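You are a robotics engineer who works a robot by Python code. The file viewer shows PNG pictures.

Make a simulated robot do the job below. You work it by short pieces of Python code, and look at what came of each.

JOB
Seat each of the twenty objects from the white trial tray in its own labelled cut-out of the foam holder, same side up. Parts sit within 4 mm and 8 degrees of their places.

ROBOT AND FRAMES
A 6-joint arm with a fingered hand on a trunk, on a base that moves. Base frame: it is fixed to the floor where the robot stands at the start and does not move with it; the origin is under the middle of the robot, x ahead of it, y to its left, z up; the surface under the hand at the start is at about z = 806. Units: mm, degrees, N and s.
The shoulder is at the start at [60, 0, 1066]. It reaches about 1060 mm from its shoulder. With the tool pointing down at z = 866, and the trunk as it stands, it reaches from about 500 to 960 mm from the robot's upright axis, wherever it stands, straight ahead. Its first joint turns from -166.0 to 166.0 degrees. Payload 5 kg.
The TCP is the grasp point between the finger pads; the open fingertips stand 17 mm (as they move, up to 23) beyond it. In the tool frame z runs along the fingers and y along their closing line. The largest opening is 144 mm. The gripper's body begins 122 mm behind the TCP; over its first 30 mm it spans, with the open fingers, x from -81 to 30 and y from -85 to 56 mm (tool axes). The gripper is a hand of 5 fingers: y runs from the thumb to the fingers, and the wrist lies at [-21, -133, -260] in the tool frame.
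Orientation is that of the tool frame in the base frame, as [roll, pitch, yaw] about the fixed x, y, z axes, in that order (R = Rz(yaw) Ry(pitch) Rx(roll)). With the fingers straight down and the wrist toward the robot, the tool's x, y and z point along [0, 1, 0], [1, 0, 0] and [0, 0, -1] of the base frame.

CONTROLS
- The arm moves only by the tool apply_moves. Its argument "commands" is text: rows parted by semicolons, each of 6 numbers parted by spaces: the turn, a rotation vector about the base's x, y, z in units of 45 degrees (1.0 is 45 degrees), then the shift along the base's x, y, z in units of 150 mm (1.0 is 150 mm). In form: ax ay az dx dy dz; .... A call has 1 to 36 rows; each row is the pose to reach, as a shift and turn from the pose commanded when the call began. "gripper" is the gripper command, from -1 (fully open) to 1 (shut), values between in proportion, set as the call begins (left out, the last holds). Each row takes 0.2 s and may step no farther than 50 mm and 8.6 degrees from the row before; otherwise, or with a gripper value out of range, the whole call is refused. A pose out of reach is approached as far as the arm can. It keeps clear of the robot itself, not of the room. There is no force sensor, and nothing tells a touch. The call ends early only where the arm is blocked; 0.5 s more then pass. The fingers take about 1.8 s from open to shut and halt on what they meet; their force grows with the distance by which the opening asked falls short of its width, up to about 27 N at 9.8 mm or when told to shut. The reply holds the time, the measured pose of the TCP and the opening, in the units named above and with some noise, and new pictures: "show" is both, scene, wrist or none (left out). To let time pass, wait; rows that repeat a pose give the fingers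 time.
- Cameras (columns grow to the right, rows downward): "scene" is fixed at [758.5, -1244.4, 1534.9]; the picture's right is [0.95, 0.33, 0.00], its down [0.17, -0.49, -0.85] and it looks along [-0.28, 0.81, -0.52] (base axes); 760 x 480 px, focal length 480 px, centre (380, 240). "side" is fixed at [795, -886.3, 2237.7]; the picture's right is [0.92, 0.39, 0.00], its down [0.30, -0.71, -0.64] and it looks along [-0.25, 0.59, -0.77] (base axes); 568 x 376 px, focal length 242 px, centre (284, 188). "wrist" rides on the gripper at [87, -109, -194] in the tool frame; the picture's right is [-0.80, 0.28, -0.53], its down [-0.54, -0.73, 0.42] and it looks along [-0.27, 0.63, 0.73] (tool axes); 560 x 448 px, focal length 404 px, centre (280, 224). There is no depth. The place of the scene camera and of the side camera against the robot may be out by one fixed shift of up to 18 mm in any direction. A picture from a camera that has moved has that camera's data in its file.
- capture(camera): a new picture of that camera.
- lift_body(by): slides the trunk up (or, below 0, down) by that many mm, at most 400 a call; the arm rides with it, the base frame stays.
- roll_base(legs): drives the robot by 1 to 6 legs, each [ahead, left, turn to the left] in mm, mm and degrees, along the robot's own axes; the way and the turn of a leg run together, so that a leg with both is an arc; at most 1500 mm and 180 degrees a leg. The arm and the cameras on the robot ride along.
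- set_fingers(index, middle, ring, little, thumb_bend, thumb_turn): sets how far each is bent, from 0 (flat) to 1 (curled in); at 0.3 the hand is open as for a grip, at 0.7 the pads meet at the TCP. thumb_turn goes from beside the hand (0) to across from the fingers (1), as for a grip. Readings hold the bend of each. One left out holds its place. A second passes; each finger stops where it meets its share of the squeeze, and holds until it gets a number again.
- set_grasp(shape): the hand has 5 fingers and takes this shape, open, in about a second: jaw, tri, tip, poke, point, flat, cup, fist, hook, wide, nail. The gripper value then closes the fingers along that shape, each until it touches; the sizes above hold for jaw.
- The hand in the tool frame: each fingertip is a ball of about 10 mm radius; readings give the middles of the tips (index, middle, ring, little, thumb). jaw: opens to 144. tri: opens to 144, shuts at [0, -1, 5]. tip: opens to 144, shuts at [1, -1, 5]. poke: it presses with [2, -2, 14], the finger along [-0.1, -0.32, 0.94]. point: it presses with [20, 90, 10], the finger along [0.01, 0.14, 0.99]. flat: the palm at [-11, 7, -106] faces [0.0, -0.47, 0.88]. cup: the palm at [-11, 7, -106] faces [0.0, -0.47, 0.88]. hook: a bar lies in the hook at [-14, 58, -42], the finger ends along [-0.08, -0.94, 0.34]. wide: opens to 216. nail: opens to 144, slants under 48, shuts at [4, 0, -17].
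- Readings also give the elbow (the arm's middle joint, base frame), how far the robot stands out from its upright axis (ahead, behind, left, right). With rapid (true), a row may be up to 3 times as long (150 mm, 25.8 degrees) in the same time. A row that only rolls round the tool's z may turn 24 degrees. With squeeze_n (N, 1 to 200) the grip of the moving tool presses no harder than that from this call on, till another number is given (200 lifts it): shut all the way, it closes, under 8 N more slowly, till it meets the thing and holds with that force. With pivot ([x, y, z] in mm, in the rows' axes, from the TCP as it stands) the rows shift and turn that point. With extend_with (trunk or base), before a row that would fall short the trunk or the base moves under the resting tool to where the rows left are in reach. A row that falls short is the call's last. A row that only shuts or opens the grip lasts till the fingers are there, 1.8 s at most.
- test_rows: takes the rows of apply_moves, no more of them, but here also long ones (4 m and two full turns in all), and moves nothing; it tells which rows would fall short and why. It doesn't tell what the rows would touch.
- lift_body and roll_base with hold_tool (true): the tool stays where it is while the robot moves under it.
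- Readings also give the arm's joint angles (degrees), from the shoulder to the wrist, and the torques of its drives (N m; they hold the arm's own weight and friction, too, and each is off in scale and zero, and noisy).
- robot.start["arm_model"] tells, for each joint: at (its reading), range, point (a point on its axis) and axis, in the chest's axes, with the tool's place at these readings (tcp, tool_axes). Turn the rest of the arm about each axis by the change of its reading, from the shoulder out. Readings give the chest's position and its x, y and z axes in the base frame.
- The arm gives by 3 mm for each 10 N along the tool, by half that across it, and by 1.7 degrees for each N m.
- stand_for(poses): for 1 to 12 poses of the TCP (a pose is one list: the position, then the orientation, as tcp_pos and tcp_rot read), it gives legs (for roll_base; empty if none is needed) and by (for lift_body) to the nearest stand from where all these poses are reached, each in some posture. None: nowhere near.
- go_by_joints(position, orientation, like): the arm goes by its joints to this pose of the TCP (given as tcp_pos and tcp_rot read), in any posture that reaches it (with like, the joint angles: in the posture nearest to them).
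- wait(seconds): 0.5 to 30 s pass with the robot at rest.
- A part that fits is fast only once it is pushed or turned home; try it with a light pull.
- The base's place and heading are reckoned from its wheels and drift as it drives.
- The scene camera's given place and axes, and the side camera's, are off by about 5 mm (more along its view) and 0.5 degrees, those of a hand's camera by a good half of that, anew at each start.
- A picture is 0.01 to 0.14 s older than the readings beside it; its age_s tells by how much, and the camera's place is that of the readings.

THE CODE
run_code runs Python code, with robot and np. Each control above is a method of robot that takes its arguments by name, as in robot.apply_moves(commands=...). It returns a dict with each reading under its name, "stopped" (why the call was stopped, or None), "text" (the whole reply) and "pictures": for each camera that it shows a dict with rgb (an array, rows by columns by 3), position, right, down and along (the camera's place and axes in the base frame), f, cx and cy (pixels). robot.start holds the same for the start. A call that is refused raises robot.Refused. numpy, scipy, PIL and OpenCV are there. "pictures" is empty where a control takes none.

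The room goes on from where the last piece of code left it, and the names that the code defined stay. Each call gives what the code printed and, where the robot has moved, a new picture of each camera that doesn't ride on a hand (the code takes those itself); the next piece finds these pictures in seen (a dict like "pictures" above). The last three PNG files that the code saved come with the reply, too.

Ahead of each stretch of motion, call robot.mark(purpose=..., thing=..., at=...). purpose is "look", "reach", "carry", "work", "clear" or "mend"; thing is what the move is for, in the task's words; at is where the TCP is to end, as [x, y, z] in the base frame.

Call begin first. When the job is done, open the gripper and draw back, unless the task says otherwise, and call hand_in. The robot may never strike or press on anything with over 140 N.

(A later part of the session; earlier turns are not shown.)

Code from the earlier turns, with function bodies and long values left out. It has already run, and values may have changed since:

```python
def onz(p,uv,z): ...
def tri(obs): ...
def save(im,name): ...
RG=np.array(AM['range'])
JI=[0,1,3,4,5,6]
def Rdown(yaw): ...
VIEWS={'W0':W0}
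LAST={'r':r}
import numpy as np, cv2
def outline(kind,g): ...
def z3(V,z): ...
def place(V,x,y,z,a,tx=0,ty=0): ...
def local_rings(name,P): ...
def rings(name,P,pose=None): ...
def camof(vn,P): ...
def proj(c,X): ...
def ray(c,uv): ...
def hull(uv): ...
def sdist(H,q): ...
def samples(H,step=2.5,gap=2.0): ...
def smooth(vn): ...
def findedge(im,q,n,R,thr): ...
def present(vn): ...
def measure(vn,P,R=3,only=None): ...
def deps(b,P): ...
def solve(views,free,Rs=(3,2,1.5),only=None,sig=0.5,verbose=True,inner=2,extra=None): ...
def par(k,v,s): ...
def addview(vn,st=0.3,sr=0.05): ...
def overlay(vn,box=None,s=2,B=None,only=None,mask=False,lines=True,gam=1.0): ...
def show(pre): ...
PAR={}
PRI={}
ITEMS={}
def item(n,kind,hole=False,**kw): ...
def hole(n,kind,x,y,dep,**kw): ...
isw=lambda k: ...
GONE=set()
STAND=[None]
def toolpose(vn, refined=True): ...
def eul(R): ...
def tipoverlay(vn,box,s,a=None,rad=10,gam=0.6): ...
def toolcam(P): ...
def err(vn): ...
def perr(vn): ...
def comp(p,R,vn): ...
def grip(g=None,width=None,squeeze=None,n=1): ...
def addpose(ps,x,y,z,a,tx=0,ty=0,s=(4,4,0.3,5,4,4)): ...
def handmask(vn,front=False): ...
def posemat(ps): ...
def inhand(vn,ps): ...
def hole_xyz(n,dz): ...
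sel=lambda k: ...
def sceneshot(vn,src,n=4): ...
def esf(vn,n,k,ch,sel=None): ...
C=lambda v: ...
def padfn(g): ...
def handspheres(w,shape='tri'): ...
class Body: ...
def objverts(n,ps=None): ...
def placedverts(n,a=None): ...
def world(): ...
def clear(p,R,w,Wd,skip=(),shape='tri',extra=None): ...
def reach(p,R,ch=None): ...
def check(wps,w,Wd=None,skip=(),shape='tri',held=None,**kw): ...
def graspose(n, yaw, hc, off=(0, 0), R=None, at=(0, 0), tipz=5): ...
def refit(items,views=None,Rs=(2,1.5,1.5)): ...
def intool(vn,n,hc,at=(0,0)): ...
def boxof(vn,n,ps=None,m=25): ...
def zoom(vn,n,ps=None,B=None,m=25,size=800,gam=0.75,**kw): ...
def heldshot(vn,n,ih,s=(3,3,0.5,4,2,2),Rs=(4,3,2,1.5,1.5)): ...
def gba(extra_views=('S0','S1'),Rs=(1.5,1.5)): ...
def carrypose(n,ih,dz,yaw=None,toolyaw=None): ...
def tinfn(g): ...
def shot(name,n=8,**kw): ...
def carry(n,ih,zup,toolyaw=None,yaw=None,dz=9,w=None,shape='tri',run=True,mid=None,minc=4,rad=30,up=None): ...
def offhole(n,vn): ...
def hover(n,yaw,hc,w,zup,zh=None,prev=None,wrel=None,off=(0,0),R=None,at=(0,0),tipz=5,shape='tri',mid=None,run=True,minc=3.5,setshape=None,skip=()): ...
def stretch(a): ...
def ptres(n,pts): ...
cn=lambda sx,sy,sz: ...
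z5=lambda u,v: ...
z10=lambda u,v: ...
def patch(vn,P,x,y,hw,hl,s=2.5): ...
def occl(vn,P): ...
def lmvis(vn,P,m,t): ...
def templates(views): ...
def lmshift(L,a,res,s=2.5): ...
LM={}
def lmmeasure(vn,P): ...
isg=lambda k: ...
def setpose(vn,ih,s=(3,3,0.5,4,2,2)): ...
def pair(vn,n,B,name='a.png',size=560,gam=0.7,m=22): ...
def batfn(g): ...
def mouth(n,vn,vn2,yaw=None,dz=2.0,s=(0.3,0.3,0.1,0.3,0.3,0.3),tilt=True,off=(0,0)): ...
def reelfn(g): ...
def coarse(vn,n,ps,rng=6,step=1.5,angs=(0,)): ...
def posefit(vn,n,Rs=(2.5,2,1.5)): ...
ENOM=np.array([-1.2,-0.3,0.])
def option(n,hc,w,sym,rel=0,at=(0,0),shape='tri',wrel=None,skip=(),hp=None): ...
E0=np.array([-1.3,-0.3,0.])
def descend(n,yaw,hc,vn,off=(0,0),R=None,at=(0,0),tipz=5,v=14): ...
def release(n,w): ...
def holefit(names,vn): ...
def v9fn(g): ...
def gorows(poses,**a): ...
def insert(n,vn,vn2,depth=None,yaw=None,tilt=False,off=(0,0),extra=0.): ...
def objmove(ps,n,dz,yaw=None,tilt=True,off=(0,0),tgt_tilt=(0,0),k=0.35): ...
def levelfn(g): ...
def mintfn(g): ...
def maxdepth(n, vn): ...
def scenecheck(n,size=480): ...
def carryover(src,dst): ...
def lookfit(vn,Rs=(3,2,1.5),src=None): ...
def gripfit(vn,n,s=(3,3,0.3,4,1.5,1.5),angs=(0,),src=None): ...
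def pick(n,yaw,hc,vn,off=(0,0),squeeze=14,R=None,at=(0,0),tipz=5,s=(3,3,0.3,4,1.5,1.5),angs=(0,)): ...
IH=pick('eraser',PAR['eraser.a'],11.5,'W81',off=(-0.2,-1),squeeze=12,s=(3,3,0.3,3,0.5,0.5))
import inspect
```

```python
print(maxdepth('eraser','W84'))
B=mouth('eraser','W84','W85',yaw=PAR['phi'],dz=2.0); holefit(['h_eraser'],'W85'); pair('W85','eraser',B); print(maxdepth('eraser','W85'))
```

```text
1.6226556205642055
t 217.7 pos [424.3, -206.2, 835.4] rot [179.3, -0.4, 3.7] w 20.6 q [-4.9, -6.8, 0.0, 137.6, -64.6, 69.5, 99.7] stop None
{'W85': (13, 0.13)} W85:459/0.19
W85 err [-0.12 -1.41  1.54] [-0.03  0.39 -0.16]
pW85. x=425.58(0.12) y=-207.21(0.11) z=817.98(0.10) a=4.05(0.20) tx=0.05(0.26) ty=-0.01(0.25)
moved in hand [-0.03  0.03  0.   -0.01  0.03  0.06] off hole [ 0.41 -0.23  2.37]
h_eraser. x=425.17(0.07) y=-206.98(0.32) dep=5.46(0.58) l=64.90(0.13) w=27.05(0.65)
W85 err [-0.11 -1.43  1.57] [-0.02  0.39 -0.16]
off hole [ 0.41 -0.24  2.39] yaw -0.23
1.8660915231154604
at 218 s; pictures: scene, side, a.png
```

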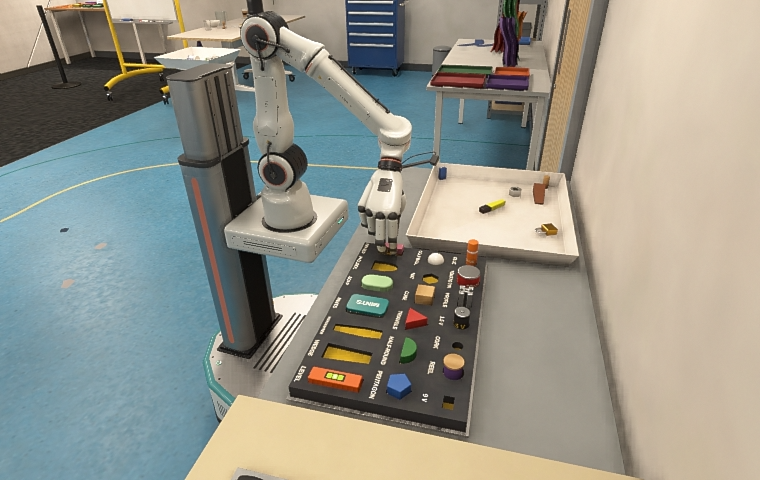

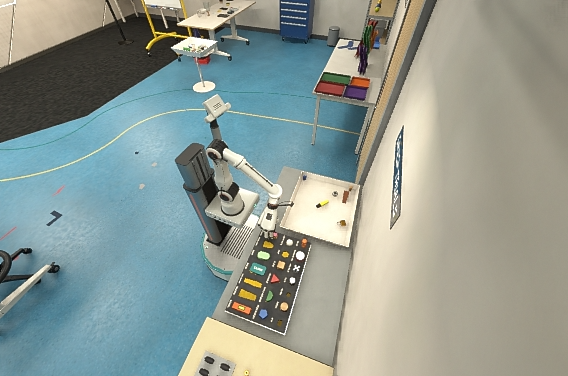

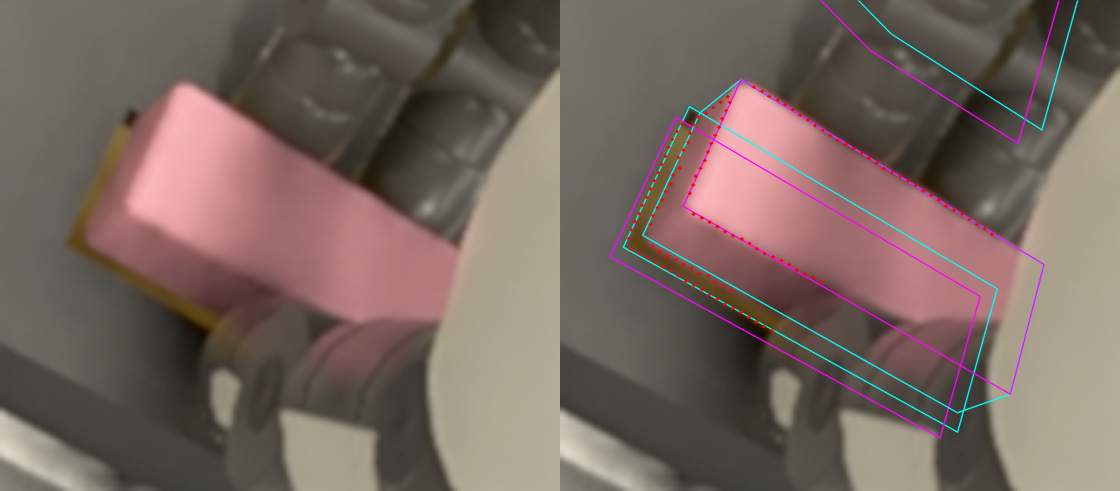

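```python
insert('eraser','W85','W86',depth=1.8,yaw=PAR['phi'])
release('eraser',38); scenecheck('eraser')
```

```text
t 218.5 pos [423.9, -205.2, 830.8] rot [179.3, -0.4, 3.7] w 20.6 q [-5.0, -6.4, 0.0, 137.7, -64.6, 69.1, 100.3] stop None
[[11.8, 19.4, 5.4], [-13.6, 18.4, 4.8], [-35.9, -7.2, -93.1], [-52.5, -7.9, -100.1], [-0.4, -21.6, 4.3]] [-0.1  0.9 -0.1  1.2  0.3 -0.2  0. ]
W86 err [-0.1  -0.91  3.13] [ 0.03  0.36 -0.42]
if unslipped, base at [0.4  0.14 0.31]
t 220.0 pos [425.0, -204.7, 829.6] rot [179.3, -0.4, 3.7] w 39.0 q [-5.0, -6.3, 0.0, 137.8, -64.7, 69.1, 100.4] stop None
[[10.9, 27.6, 5.5], [-12.5, 29.0, 4.0], [-36.2, -10.3, -80.6], [-52.3, -11.0, -89.7], [0.1, -30.9, 4.3]] [0.6, 0.59, 0.96, 0.97, 0.59, 1.0]
at 220 s; pictures: scene, side, ins.png, rel.png, sc.png
```

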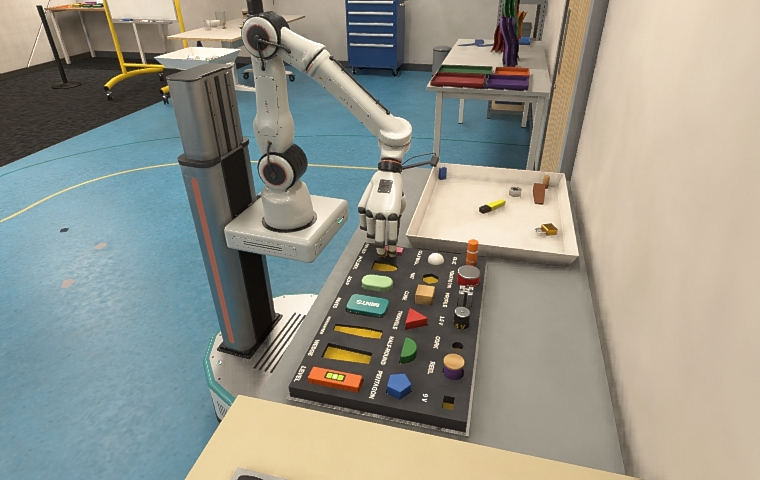

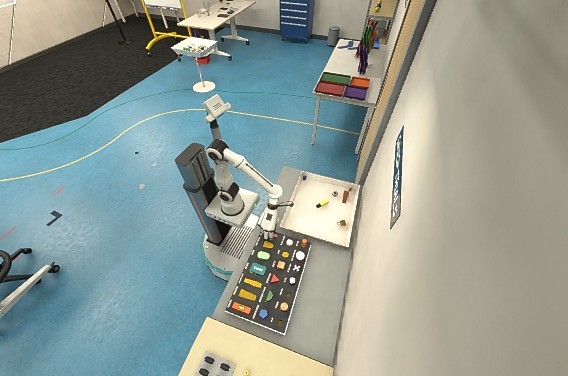

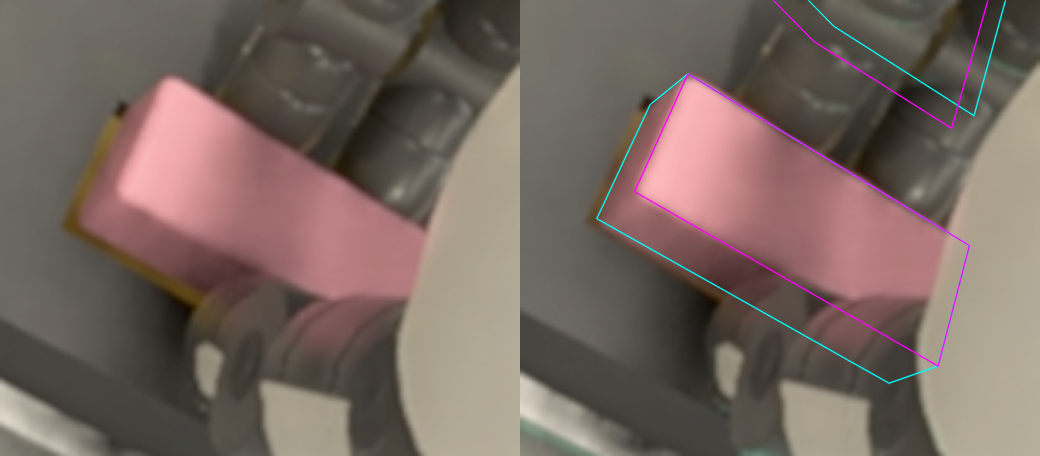

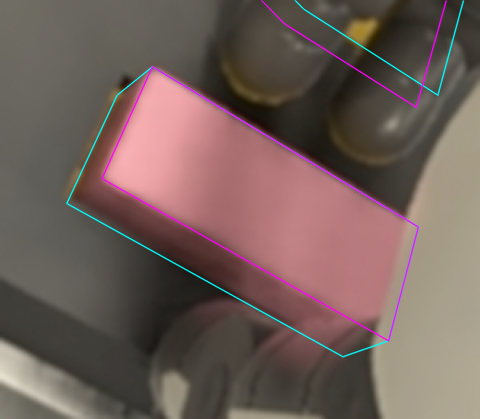

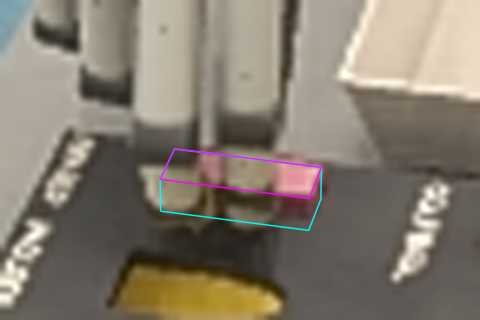

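```python
r=LAST['r']; print({k:r[k] for k in r if k not in('text','pictures')})
print(r['text'])
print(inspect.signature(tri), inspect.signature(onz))
print([ (j['range']) for j in robot.start['arm_model']['joints']] if 'joints' in robot.start['arm_model'] else robot.start['arm_model'])
print(list(VIEWS.keys())[:20])
```

```text
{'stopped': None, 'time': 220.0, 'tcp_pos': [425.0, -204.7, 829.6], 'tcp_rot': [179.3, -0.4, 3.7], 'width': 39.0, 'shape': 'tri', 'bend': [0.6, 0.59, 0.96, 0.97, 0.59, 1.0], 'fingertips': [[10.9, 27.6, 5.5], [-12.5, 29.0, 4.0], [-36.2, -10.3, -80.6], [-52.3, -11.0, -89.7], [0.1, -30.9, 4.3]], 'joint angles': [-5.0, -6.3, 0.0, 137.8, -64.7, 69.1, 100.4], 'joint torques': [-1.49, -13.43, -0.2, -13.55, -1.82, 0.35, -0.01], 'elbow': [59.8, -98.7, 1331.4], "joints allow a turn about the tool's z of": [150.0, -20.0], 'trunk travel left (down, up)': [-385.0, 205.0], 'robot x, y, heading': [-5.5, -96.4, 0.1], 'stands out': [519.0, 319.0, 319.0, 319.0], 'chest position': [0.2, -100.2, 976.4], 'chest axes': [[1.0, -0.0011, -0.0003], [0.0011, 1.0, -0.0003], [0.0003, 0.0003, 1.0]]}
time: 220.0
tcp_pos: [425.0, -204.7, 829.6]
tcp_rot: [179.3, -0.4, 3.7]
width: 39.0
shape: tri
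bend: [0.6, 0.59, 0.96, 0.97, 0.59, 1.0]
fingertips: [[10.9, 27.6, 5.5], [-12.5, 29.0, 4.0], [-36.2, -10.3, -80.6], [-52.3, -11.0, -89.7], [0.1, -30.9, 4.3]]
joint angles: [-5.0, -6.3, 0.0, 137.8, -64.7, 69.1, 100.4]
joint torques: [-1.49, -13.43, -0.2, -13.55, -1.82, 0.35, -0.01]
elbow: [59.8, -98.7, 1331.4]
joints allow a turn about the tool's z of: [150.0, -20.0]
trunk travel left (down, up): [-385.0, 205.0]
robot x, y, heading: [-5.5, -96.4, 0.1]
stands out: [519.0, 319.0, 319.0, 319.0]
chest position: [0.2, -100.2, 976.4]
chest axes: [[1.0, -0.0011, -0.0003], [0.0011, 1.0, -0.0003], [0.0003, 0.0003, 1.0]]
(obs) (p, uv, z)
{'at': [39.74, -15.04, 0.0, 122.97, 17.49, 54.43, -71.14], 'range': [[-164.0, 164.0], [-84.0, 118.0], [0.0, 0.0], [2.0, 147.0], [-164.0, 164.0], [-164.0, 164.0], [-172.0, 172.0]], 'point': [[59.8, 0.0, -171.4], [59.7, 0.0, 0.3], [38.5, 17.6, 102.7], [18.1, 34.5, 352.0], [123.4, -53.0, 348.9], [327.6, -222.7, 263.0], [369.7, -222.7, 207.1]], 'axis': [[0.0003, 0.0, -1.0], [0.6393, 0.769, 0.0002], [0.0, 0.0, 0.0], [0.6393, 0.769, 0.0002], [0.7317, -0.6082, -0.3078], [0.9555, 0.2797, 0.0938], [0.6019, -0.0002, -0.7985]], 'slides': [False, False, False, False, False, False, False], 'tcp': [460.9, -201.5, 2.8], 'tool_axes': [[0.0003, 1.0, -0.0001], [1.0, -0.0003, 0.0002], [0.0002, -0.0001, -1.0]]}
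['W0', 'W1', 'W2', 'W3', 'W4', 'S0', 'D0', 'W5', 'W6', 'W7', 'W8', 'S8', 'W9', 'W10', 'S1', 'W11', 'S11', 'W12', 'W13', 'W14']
at 220 s; pictures: none, as the robot has not moved
```

```python
import glob,os
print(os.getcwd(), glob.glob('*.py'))
import re
txt={f:open(f).read() for f in glob.glob('lib*.py')}
def src(name):
    for f,t in sorted(txt.items()):
        for m in re.finditer(r'^def %s\(.*?(?=^\S|\Z)'%name,t,re.S|re.M): print('#',f); print(m.group(0))
for n in ['reach','C','addview','carryover','err','toolpose','objmove','descend','gripfit','clear','check','world','heldshot','refit','templates']: src(n)
```

```text
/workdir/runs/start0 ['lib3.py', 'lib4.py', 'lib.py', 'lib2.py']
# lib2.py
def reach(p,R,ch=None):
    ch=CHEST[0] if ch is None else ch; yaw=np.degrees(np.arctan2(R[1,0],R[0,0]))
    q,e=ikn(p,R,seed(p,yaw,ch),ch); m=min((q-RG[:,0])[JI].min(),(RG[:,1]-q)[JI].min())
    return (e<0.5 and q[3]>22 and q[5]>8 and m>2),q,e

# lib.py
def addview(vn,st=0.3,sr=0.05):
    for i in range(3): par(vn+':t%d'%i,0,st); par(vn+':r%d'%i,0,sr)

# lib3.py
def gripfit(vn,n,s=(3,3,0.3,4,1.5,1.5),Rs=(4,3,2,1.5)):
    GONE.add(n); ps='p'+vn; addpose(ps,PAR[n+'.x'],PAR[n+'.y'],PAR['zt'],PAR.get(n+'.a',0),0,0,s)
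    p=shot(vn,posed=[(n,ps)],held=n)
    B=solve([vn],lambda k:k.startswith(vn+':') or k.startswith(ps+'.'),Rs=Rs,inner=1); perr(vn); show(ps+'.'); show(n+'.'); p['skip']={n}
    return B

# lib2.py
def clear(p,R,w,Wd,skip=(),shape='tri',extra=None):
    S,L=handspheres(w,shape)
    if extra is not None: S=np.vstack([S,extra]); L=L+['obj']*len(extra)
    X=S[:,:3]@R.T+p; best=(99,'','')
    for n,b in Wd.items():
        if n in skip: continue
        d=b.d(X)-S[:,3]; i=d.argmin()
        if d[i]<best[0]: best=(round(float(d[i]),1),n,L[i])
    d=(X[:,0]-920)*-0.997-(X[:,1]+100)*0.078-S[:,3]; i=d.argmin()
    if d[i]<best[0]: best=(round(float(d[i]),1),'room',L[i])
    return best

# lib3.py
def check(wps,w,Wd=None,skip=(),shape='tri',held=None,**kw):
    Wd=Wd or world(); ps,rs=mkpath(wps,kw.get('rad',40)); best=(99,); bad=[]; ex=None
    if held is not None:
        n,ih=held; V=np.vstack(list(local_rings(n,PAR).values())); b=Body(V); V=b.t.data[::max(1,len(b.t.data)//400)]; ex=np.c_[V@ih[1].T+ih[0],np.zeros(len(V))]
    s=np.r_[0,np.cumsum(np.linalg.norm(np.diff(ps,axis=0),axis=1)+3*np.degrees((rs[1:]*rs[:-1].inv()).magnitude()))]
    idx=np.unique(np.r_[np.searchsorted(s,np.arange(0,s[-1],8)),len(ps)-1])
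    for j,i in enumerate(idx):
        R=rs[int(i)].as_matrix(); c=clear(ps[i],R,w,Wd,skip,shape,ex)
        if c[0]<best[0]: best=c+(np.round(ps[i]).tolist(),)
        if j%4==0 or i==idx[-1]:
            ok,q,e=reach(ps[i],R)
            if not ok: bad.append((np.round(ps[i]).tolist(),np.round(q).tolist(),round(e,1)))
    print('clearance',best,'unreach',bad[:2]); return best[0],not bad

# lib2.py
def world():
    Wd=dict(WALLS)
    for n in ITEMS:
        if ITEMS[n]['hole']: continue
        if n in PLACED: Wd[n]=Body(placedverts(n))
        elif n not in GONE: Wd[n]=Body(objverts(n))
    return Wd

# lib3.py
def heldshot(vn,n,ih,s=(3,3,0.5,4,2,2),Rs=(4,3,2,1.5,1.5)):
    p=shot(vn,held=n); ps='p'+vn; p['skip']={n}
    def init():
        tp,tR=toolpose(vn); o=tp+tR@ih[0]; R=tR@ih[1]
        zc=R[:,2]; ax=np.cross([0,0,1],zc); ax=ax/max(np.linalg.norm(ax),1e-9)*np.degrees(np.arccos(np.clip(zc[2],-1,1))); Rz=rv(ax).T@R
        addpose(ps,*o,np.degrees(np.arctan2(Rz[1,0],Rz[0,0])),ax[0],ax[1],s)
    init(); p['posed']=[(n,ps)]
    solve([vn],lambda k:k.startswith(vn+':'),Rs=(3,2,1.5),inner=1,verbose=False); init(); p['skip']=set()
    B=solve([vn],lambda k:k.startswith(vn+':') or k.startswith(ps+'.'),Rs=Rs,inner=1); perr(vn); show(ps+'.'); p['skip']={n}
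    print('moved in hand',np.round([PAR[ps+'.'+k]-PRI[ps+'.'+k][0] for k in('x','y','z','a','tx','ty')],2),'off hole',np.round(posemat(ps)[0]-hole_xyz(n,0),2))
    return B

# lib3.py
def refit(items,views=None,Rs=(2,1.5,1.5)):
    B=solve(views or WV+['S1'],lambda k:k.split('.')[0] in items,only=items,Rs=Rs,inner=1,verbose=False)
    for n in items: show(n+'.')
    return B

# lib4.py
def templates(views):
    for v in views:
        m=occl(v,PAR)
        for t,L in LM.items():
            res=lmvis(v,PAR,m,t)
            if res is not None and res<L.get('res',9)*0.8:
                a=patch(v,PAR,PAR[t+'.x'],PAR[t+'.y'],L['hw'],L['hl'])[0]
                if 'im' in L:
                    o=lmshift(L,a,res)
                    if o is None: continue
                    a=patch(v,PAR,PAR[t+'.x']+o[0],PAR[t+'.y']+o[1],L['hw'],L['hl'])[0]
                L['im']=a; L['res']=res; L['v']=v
at 220 s; pictures: none, as the robot has not moved
```

```python
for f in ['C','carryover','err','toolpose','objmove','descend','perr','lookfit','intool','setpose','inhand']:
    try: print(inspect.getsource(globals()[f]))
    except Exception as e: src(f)
print(E0, STAND, [k for k in PAR if k.startswith('st')])
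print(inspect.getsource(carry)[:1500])
```

```text
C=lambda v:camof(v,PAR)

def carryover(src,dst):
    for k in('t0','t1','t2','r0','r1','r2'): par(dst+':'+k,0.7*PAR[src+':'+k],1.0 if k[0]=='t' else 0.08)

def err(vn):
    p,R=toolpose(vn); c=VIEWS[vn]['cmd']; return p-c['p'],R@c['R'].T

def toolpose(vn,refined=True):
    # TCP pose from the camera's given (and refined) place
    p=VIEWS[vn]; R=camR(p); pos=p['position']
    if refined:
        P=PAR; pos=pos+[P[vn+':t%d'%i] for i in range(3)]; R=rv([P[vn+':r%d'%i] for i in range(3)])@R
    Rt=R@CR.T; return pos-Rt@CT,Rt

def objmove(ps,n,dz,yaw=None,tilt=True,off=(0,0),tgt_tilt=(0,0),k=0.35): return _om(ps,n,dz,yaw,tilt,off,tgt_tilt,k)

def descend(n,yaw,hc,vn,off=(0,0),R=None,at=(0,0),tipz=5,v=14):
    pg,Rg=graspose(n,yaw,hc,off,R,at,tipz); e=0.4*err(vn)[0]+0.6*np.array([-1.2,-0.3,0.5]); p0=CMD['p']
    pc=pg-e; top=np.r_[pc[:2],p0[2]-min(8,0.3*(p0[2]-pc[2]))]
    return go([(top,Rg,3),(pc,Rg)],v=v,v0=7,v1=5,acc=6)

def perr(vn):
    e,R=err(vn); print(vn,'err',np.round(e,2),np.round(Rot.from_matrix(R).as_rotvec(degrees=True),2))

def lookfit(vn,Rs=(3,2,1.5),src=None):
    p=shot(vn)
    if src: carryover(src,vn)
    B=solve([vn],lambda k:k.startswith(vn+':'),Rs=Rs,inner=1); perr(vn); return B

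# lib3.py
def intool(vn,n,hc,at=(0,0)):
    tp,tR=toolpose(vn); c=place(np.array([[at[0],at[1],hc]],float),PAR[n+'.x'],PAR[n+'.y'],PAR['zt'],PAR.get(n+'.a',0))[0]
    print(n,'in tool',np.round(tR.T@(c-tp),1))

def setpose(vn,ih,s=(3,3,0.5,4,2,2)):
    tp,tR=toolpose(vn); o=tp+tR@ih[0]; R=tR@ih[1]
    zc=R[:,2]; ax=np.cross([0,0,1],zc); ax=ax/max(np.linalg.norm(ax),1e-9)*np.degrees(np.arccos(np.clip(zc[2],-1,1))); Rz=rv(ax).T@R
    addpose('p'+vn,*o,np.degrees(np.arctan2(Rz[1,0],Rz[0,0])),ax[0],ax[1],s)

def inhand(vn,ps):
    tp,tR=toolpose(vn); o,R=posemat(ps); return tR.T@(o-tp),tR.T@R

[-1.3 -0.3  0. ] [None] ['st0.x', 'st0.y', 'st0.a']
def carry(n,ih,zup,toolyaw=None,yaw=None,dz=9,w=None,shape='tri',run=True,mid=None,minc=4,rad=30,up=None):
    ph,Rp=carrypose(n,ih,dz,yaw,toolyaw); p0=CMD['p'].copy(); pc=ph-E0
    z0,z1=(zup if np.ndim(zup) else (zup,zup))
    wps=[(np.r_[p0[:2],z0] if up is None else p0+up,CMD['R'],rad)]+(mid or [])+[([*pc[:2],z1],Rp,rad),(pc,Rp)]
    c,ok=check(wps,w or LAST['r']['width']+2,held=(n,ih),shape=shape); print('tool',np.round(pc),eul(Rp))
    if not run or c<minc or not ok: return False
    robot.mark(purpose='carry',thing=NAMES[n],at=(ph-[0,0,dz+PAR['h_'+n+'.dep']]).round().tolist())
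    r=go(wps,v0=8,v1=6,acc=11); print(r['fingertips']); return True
at 220 s; pictures: none, as the robot has not moved
```

```python
phi=PAR['phi']
print(tri([(C('S0'),(238,396)),(C('D0'),(208,318))]))
jobs={'wedge pick':graspose('wedge',94,15,at=(-20,0)),'wedge place':(hole_xyz('wedge',16)+[-20,0,0],Rdown(180+phi)),
'hl pick':graspose('hl',53.1,10.7),'hl place':(hole_xyz('hl',16),Rdown(180+phi)),
'pad pick':graspose('padlock',30.4,11,at=(-15,0)),'pad place':(hole_xyz('padlock',16)+[-15,0,0],Rdown(180+phi)),
'v9 pick':graspose('v9',41,35),'v9 place':(hole_xyz('v9',22),Rdown(90+phi)),
'cork pick':graspose('cork',85,31),'cork place':(hole_xyz('cork',22),Rdown(34)),'nut pick':graspose('nut',78,13),'nut place':(hole_xyz('nut',16),Rdown(34))}
ys=list(range(60,-581,-40))
print(' '*18,' '.join('%4d'%y for y in ys))
for k,(p,R) in jobs.items():
    for x in (0,-60):
        row=[]
        for y in ys:
            ch=np.array([x,y,975.5]); ok=all(reach(p+[0,0,d],R,ch)[0] for d in (0,70)); q=reach(p,R,ch)[1]
            m=min((q-RG[:,0])[JI].min(),(RG[:,1]-q)[JI].min())
            row.append('%4d'%m if ok else '   .')
        print('%-12s x=%3d'%(k,x),' '.join(row))
```

```text
(array([ 324.78884169, -781.58589513,  851.39707311]), [array([0.3, 0. ]), array([-0.1, -0. ])])
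                     60   20  -20  -60 -100 -140 -180 -220 -260 -300 -340 -380 -420 -460 -500 -540 -580
wedge pick   x=  0   69   71   65   59   50   39    .    .    .    .    .    .    .    .    .    .    .
wedge pick   x=-60   58   52   45   34    .    .    .    .    .    .    .    .    .    .    .    .    .
wedge place  x=  0    .    .    .    .    .    .    .    .    .    .    .    .    .    3    7   11   15
wedge place  x=-60    .    .    .    .    .    .    .    .    .    .    .    .    3    6   10   14   18
hl pick      x=  0   38   41   45   50   55   61   67   69   60   48    .    .    .    .    .    .    .
hl pick      x=-60   50   53   57   61   67   71   63   54   42    .    .    .    .    .    .    .    .
hl place     x=  0    .    .    .    .    .    .    .    .    .    .    .    3    7   11   15   19   23
hl place     x=-60    .    .    .    .    .    .    .    .    .    .    3    6   10   14   17   21   25
pad pick     x=  0   59   55   51   46   38    .    .    .    .    .    .    .    .    .    .    .    .
pad pick     x=-60    .    .    .    .    .    .    .    .    .    .    .    .    .    .    .    .    .
pad place    x=  0    .    .    .    .    .    .    6   10   14   18   19   18   18   18   20   21   24
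pad place    x=-60    .    .    .    .    .    5    9   13   17   21   25   28   28   29   30   32   34
v9 pick      x=  0   34   41   48   55   64   62   56   43    .    .    .    .    .    .    .    .    .
v9 pick      x=-60   42   48   55   63   67   61   48    .    .    .    .    .    .    .    .    .    .
v9 place     x=  0    .    .    .    .    .   42   55   65   71   64   58   53   49   45   42   39   37
v9 place     x=-60    .    .    .    .    .    .   34   48   58   66   71   66   61   57   54   51   49
cork pick    x=  0   58   50   40    .    .    .    .    .    .    .    .    .    .    .    .    .    .
cork pick    x=-60    .    .    .    .    .    .    .    .    .    .    .    .    .    .    .    .    .
cork place   x=  0   57   66   71   64   59   55   51   47   45   43   42   41   41   41   42   44   47
cork place   x=-60   36   49   58   65   71   68   64   60   58   56   54   54   53   54   55   57   59
nut pick     x=  0   53   57   62   68   69   61   50   36    .    .    .    .    .    .    .    .    .
nut pick     x=-60   66   71   68   61   53   42    .    .    .    .    .    .    .    .    .    .    .
nut place    x=  0   34   30   27   24   22   21   20   20   21   23   25   28   31   35   39   44   50
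nut place    x=-60   44   40   37   35   33   32   31   31   32   33   35   38   41   45   49   55   60
at 220 s; pictures: none, as the robot has not moved
```

```python
show('wedge.'); show('h_wedge.')
for at in (-15,-20,-25):
  for w in (48,52):
    pg,Rg=graspose('wedge',94,15,at=(at,0)); Wd=world()
    print(at,w,np.round(pg,1),[clear(pg+[0,0,d],Rg,w,Wd,('wedge',)) for d in (0,10,25)])
pp=hole_xyz('wedge',16)+[-20,0,0]
for w in (36,46,50): print(w,clear(pp,Rdown(180+phi),w,Wd,('wedge',)))
hover('wedge',94,15,50,(880,875),at=(-20,0),skip=('eraser',),run=False)
print(ITEMS['wedge'],ITEMS['h_wedge'])
```

```text
wedge. x=786.90(0.03) y=305.02(0.03) a=-86.02(0.06) l=95.29(0.06) w=39.25(0.10) w2=27.67(0.10) h=31.55(0.08) h2=3.35(0.10)
h_wedge. x=454.74(1.94) y=-595.30(0.16) dep=9.75(0.14) l=98.06(3.89) w=42.43(0.52) w2=29.81(0.13)
-15 48 [785.9 320.  806.9] [(10.3, 'nut', 'thumb'), (14.6, 'nut', 'thumb'), (22.0, 'nut', 'thumb')]
-15 52 [785.9 320.  806.9] [(8.4, 'nut', 'thumb'), (13.0, 'nut', 'thumb'), (20.5, 'nut', 'thumb')]
-20 48 [785.5 325.  806.9] [(11.0, 'nut', 'thumb'), (15.3, 'nut', 'thumb'), (22.5, 'nut', 'thumb')]
-20 52 [785.5 325.  806.9] [(9.3, 'nut', 'thumb'), (13.7, 'nut', 'thumb'), (21.1, 'nut', 'thumb')]
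-25 48 [785.2 330.  806.9] [(11.5, 'wall0', 'fing'), (16.1, 'wall0', 'fing'), (22.6, 'wall0', 'fing')]
-25 52 [785.2 330.  806.9] [(10.6, 'wall0', 'fing'), (14.9, 'wall0', 'fing'), (21.1, 'wall0', 'fing')]
36 (19.2, 'level', 'thumb')
46 (15.0, 'level', 'thumb')
50 (13.2, 'level', 'thumb')
clearance (18.6, 'wedge', 'fing', [787.0, 325.0, 843.0]) unreach []
at grasp (10.2, 'nut', 'thumb') True [-34.  54.   0.  53. -39.  50.  31.] target [785.5 325.  806.9]
{'kind': 'wedge', 'hole': False} {'kind': 'trap', 'hole': True}
at 220 s; pictures: none, as the robot has not moved
```

```python
if hover('wedge',94,15,52,(880,875),at=(-20,0),skip=('eraser',)):
    B=lookfit('W87'); B=refit(['wedge','nut','cork']); intool('W87','wedge',15,(-20,0))
    save(overlay('W87',(0,0,560,448),1.8,B=B,gam=0.9),'a.png'); scenecheck('eraser')
```

```text
clearance (19.2, 'wedge', 'fing', [787.0, 325.0, 843.0]) unreach []
at grasp (9.3, 'nut', 'thumb') True [-34.  54.   0.  53. -39.  50.  31.] target [785.5 325.  806.9]
t 224.9 pos [786.1, 325.0, 842.7] rot [-180.0, 0.1, 94.1] w 52.4 q [-33.6, 52.2, 0.0, 51.0, -38.6, 53.9, 27.5] stop None
[[11.8, 36.0, 5.9], [-12.3, 36.1, 4.7], [-35.6, -9.6, -77.5], [-52.2, -11.9, -88.3], [-0.3, -36.9, 4.5]]
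{} W87:247/0.24
W87 err [-0.67  0.02 -1.28] [-0.21  0.12  0.07]
wedge. x=786.94(0.02) y=305.02(0.03) a=-86.03(0.04) l=95.32(0.05) w=39.31(0.08) w2=27.69(0.06) h=31.51(0.07) h2=3.31(0.08)
nut. x=707.76(0.04) y=308.64(0.03) a=-12.39(0.21) R=21.04(0.03) h=20.10(0.08)
cork. x=803.42(0.06) y=396.24(0.03) d=20.16(0.05) h=42.14(0.08)
wedge in tool [-0.1 -0.5 40.3]
at 225 s; pictures: scene, side, a.png, sc.png
```

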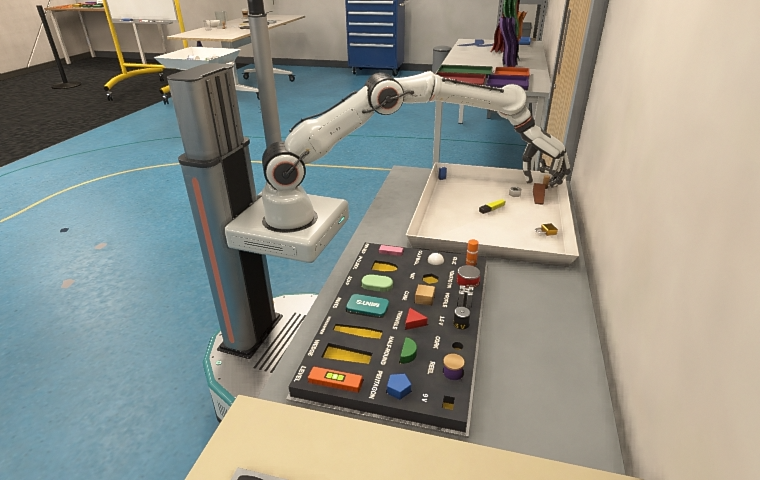

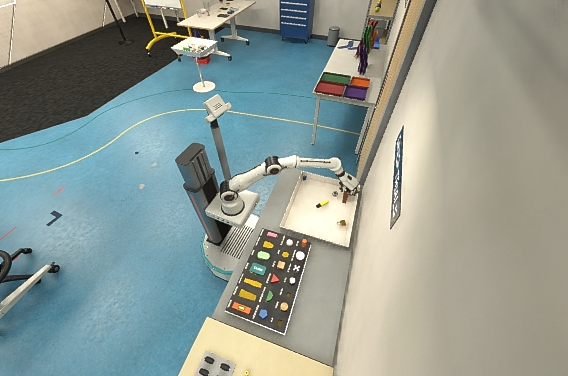

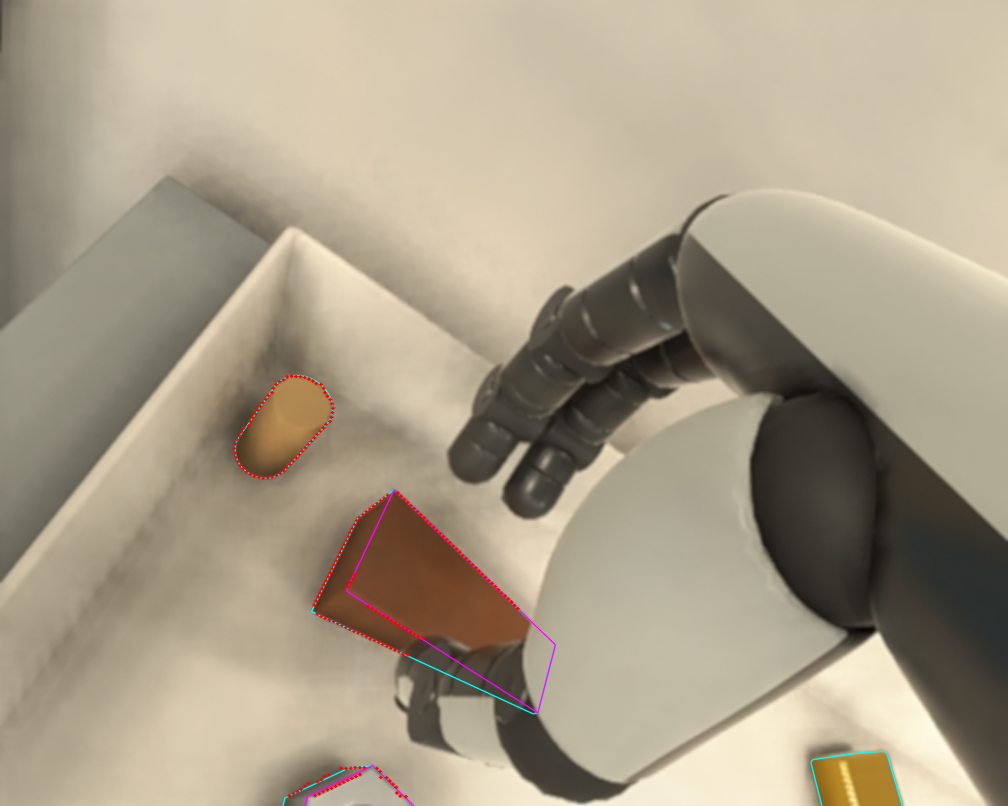

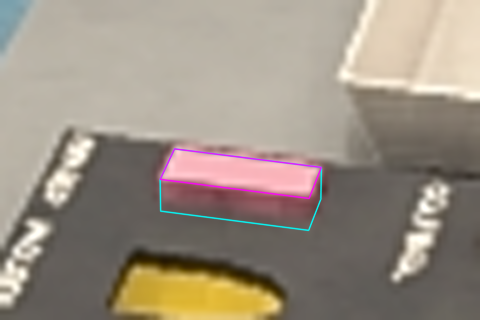

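```python
IH=pick('wedge',94,15,'W87',at=(-20,0),squeeze=15); print(LAST['r']['fingertips'])
```

```text
t 226.1 pos [785.4, 325.1, 807.1] rot [-180.0, 0.1, 94.1] w 52.4 q [-33.6, 53.7, 0.0, 53.5, -39.1, 49.6, 31.2] stop None
{} W88:226/0.21
W88 err [-1.85 -0.17 -0.23] [-0.17  0.08  0.05]
wedge in tool [-0.1  0.9  5. ]
t 227.4 pos [785.3, 325.2, 807.4] rot [-180.0, 0.1, 94.1] w 32.1 q [-33.6, 53.6, 0.0, 53.6, -39.1, 49.6, 31.2] stop None
[[12.6, 26.4, 6.2], [-11.7, 26.0, 6.7], [-36.2, -10.5, -82.0], [-51.2, -11.5, -92.0], [0.1, -26.3, 4.3]] [0.6, 0.61, 0.96, 0.98, 0.61, 1.0]
W89 err [-1.39 -0.45 -0.18] [-0.2  -0.01  0.02]
coarse [ 1.7364e+03 -1.5000e+00  0.0000e+00  0.0000e+00]
{} W89:104/0.17
pW89. x=785.78(0.22) y=305.31(0.11) z=786.90(0.26) a=-86.12(0.26) tx=0.72(0.34) ty=-0.38(0.38)
wedge. x=786.94(0.02) y=305.02(0.03) a=-86.03(0.04) l=95.32(0.05) w=39.31(0.08) w2=27.69(0.06) h=31.51(0.07) h2=3.31(0.08)
in hand [-19.32  -0.74  20.09]
[[12.6, 26.4, 6.2], [-11.7, 26.0, 6.7], [-36.2, -10.5, -82.0], [-51.2, -11.5, -92.0], [0.1, -26.3, 4.3]]
at 227 s; pictures: scene, side, grip.png
```

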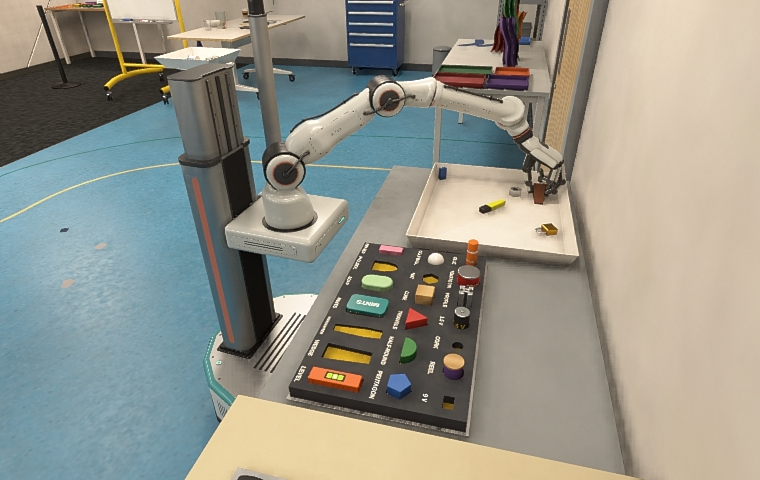

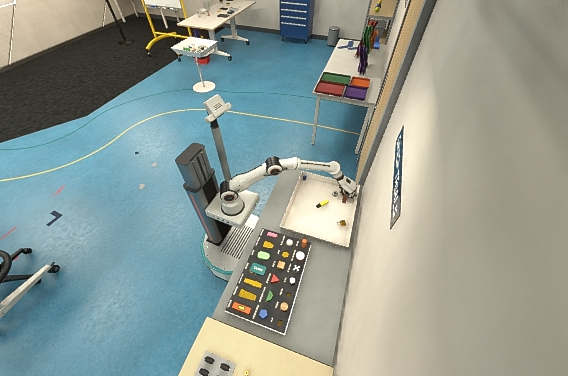

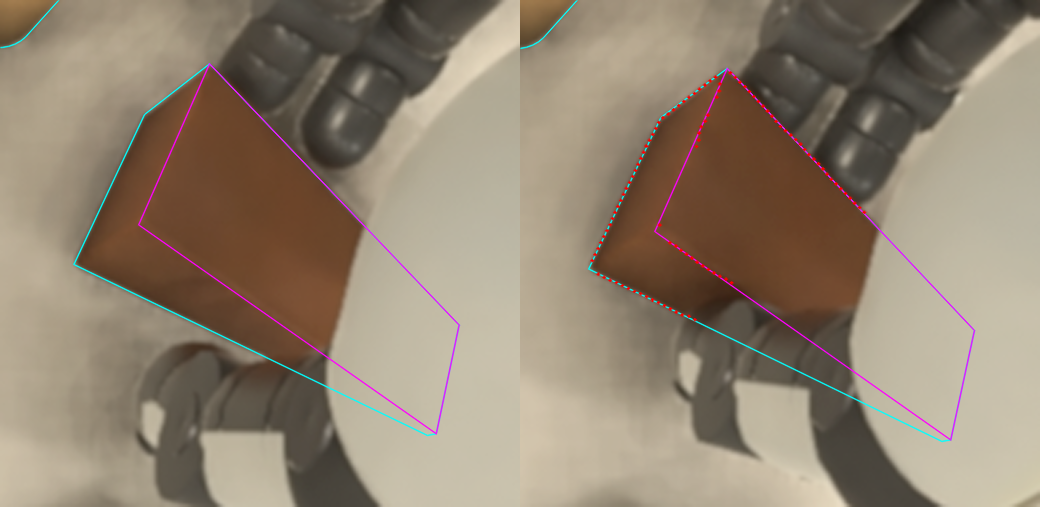

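```python
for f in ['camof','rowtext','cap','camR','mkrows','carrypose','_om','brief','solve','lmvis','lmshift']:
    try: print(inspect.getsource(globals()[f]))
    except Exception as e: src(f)
print({k:(round(PAR[k],2),PRI[k]) for k in PAR if k.startswith('st0')}, [v for v in VIEWS if VIEWS[v].get('stand')])
print({t:(round(PAR[t+'.x']),round(PAR[t+'.y']),L.get('v'),round(L.get('res',9),2)) for t,L in LM.items()})
```

```text
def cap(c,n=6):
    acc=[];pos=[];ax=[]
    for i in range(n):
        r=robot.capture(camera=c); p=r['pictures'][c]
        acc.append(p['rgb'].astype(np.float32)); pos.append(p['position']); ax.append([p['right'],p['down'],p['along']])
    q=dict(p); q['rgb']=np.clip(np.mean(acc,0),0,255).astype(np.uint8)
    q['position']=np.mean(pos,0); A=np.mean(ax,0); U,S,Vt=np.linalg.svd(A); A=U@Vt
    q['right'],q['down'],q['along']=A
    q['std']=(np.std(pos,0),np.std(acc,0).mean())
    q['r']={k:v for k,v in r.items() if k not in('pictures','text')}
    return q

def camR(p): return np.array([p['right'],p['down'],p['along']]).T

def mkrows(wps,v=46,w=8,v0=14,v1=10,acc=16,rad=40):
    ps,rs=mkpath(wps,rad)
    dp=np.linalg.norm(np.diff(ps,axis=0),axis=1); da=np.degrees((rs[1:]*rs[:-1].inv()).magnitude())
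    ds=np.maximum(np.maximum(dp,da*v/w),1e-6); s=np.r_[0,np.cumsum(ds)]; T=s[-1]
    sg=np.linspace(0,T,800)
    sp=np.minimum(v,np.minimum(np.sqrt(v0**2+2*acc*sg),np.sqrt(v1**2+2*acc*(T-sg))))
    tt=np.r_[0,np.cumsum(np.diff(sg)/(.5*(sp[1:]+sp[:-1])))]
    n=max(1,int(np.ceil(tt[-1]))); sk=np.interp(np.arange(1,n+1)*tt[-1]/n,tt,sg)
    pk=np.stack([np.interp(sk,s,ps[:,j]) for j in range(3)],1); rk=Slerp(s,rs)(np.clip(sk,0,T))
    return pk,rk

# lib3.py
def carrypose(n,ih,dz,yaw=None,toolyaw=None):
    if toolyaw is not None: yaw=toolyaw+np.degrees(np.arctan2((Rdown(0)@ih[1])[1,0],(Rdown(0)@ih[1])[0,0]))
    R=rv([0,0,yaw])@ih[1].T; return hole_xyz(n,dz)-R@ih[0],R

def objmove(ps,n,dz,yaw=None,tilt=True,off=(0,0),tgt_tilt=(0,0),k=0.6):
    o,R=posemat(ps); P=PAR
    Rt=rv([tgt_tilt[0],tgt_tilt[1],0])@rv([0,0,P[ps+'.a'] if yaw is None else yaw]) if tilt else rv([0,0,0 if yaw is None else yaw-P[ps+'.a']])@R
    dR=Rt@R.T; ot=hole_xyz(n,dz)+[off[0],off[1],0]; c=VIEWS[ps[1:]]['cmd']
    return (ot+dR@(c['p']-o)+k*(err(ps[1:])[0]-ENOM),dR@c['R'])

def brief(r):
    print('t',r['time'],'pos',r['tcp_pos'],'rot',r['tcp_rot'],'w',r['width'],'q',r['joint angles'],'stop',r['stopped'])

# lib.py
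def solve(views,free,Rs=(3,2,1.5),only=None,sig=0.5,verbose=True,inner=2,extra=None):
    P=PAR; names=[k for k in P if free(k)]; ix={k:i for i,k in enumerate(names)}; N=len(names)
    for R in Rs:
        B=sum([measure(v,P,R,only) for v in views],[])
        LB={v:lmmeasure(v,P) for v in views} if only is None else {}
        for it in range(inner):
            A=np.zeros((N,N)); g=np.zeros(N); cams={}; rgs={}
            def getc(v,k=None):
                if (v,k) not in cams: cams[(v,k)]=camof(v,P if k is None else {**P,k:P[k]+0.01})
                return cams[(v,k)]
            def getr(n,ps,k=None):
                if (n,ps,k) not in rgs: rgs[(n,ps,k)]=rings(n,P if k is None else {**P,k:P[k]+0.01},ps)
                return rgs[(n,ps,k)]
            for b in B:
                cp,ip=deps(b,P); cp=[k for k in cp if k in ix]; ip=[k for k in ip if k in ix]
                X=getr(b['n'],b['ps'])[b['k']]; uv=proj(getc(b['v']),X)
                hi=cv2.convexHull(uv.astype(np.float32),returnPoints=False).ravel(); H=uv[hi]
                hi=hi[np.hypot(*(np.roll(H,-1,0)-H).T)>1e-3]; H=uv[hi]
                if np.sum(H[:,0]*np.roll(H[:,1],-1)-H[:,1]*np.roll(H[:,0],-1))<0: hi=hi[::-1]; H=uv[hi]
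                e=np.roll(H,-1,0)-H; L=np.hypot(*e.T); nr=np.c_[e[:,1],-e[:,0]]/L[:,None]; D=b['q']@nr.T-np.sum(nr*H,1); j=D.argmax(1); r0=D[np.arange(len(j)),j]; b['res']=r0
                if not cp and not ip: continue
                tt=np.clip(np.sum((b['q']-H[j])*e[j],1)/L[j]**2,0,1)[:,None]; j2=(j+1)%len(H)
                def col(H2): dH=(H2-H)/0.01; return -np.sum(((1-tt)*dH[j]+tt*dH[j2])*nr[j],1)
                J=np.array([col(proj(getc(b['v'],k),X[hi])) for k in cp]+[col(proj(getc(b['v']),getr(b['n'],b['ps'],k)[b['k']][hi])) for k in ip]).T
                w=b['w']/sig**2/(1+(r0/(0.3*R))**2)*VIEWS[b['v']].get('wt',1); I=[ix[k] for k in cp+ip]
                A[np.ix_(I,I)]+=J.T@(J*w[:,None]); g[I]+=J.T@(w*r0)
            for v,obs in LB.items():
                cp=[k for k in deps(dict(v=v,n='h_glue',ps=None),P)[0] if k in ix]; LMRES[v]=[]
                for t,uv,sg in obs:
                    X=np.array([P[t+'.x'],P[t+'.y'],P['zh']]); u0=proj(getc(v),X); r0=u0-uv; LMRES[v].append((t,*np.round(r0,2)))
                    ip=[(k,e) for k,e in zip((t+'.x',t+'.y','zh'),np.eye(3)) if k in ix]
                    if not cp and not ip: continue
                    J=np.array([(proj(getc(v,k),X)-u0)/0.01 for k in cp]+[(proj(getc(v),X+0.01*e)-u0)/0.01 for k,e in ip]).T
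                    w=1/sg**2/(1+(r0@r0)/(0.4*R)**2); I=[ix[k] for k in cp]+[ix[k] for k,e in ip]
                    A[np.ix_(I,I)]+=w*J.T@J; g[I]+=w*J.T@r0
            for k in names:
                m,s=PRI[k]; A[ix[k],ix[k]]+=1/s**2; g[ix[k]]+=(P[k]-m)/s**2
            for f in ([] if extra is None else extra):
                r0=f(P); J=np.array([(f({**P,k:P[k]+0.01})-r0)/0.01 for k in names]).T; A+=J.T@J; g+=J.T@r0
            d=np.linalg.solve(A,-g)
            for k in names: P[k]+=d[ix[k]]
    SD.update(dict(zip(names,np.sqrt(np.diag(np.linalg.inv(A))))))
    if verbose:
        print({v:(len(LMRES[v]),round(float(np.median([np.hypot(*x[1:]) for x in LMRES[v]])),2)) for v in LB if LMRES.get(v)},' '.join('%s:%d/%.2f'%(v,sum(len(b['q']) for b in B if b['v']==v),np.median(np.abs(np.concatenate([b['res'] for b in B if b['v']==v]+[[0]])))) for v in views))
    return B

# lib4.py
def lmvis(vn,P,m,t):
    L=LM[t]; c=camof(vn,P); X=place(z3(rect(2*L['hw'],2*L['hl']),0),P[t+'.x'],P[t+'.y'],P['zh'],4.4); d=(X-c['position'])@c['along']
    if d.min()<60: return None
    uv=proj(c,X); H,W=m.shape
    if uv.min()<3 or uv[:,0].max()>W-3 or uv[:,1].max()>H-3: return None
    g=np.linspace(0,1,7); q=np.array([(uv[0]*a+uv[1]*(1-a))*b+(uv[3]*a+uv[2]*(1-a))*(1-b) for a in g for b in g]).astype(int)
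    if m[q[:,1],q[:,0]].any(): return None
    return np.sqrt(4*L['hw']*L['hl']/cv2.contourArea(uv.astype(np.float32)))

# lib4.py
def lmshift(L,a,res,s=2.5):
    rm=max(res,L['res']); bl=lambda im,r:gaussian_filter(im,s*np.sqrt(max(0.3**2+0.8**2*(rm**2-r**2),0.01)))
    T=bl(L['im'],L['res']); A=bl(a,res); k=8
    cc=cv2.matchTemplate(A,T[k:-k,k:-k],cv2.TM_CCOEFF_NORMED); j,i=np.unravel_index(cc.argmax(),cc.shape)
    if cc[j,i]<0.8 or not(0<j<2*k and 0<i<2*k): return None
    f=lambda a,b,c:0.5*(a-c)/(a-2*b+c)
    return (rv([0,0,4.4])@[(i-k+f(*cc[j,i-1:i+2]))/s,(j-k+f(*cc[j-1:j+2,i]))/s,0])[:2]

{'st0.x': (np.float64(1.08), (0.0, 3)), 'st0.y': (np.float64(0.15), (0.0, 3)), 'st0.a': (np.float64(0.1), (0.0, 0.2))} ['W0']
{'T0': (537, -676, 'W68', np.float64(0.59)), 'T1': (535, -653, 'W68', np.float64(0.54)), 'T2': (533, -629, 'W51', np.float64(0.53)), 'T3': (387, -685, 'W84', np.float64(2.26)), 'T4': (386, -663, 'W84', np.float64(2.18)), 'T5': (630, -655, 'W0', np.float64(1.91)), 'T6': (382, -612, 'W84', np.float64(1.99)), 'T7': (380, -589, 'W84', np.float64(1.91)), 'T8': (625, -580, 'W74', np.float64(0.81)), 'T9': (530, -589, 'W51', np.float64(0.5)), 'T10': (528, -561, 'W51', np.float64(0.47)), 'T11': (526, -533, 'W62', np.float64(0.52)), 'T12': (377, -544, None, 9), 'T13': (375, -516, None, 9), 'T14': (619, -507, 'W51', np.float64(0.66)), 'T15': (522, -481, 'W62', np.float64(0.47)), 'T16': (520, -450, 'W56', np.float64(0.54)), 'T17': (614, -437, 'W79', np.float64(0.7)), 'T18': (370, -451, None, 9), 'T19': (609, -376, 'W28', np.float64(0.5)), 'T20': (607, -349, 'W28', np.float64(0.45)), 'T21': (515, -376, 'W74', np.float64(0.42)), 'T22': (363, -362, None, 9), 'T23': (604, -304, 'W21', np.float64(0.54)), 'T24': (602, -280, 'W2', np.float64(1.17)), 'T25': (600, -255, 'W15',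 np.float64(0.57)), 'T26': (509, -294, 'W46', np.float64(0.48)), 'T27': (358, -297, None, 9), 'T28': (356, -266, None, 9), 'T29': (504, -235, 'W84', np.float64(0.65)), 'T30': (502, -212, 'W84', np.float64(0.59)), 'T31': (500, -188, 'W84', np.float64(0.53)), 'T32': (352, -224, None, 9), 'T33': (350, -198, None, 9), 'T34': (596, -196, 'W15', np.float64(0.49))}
at 227 s; pictures: none, as the robot has not moved
```

```python
src('camof'); src('rowtext'); src('deps'); src('lmmeasure'); src('measure'); src('hole_xyz')
print(ENOM)
```

```text
# lib.py
# lib.py
    ip=[k for k in P if k.startswith(n+'.') and not(b['ps'] and k[len(n)+1:] in('x','y','a','dz'))]
    ip+=['zh','phi'] if ITEMS[n]['hole'] else ([k for k in P if k.startswith(b['ps']+'.')] if b['ps'] else ['zt'])
    return cp,ip

# lib4.py
    if VIEWS[vn].get('cam','w')!='w': return []
    m=occl(vn,P); out=[]; c=camof(vn,P)
    for t,L in LM.items():
        if 'im' not in L: continue
        res=lmvis(vn,P,m,t)
        if res is None: continue
        o=lmshift(L,patch(vn,P,P[t+'.x'],P[t+'.y'],L['hw'],L['hl'])[0],res)
        if o is not None: out.append((t,proj(c,np.array([P[t+'.x']+o[0],P[t+'.y']+o[1],P['zh']])),0.1*max(1,L['res']/res*0.8)))
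    return out

# lib.py
            vec=ITEMS[n].get('vec') if k=='sil' else None
            ok=(q[:,0]>R+3)&(q[:,0]<Ww-R-3)&(q[:,1]>R+3)&(q[:,1]<Hh-R-3)
            ok&=(handmask(vn,True) if n==VIEWS[vn].get('held') else m)[np.clip(q[:,1].astype(int),0,Hh-1),np.clip(q[:,0].astype(int),0,Ww-1)]==0
            if ITEMS[n]['hole']:
                if k=='floor': ok&=sdist(Hs['top'],q)<-2.0
                else: sd=sdist(Hs['floor'],q); ok&=(sd<0.0)|(sd>3.0)
            elif 'opt' in ITEMS[n]:
                o=ITEMS[n]['opt'].get(k)
                if o is None: continue
                X=rings(n,P,ps)[k].mean(0); dn=proj(c,X-[0,0,5])-proj(c,X); dn/=np.linalg.norm(dn); cs=nn@dn
                ok&=(cs>=o.get('lo',-2))&(cs<=o.get('hi',2)); vec=o.get('vec')
            elif k!='sil' and 'sil' in Hs: ok&=sdist(Hs['sil'],q)<-2.5
            elif k=='sil' and 'top' in Hs: sd=sdist(Hs['top'],q); ok&=(sd<0.3)|(sd>1.5)
            if '_occ' in Hs: ok&=sdist(Hs['_occ'],q)>2
            for (n2,p2),H2 in pol.items():
                if (n2,p2)!=(n,ps) and not ITEMS[n2]['hole'] and (ITEMS[n]['hole'] or dep[(n2,p2)]<dep[(n,ps)] or n2==VIEWS[vn].get('held')) and n!=VIEWS[vn].get('held'): ok&=sdist(H2['sil'],q)>3
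            q,nn=q[ok],nn[ok]
            if len(q)==0: continue
            d,g,ok=findedge(im,q,nn,R,5,vec)
            if ok.sum()>=3: out.append(dict(v=vn,n=n,ps=ps,k=k,d=d[ok],g=g[ok],q=(q+nn*d[:,None])[ok],w=np.clip(g[ok]/30,0.25,1)*(1 if k!='top' or ITEMS[n]['hole'] else 0.7)))
    return out

[-1.2 -0.3  0. ]
at 227 s; pictures: none, as the robot has not moved
```

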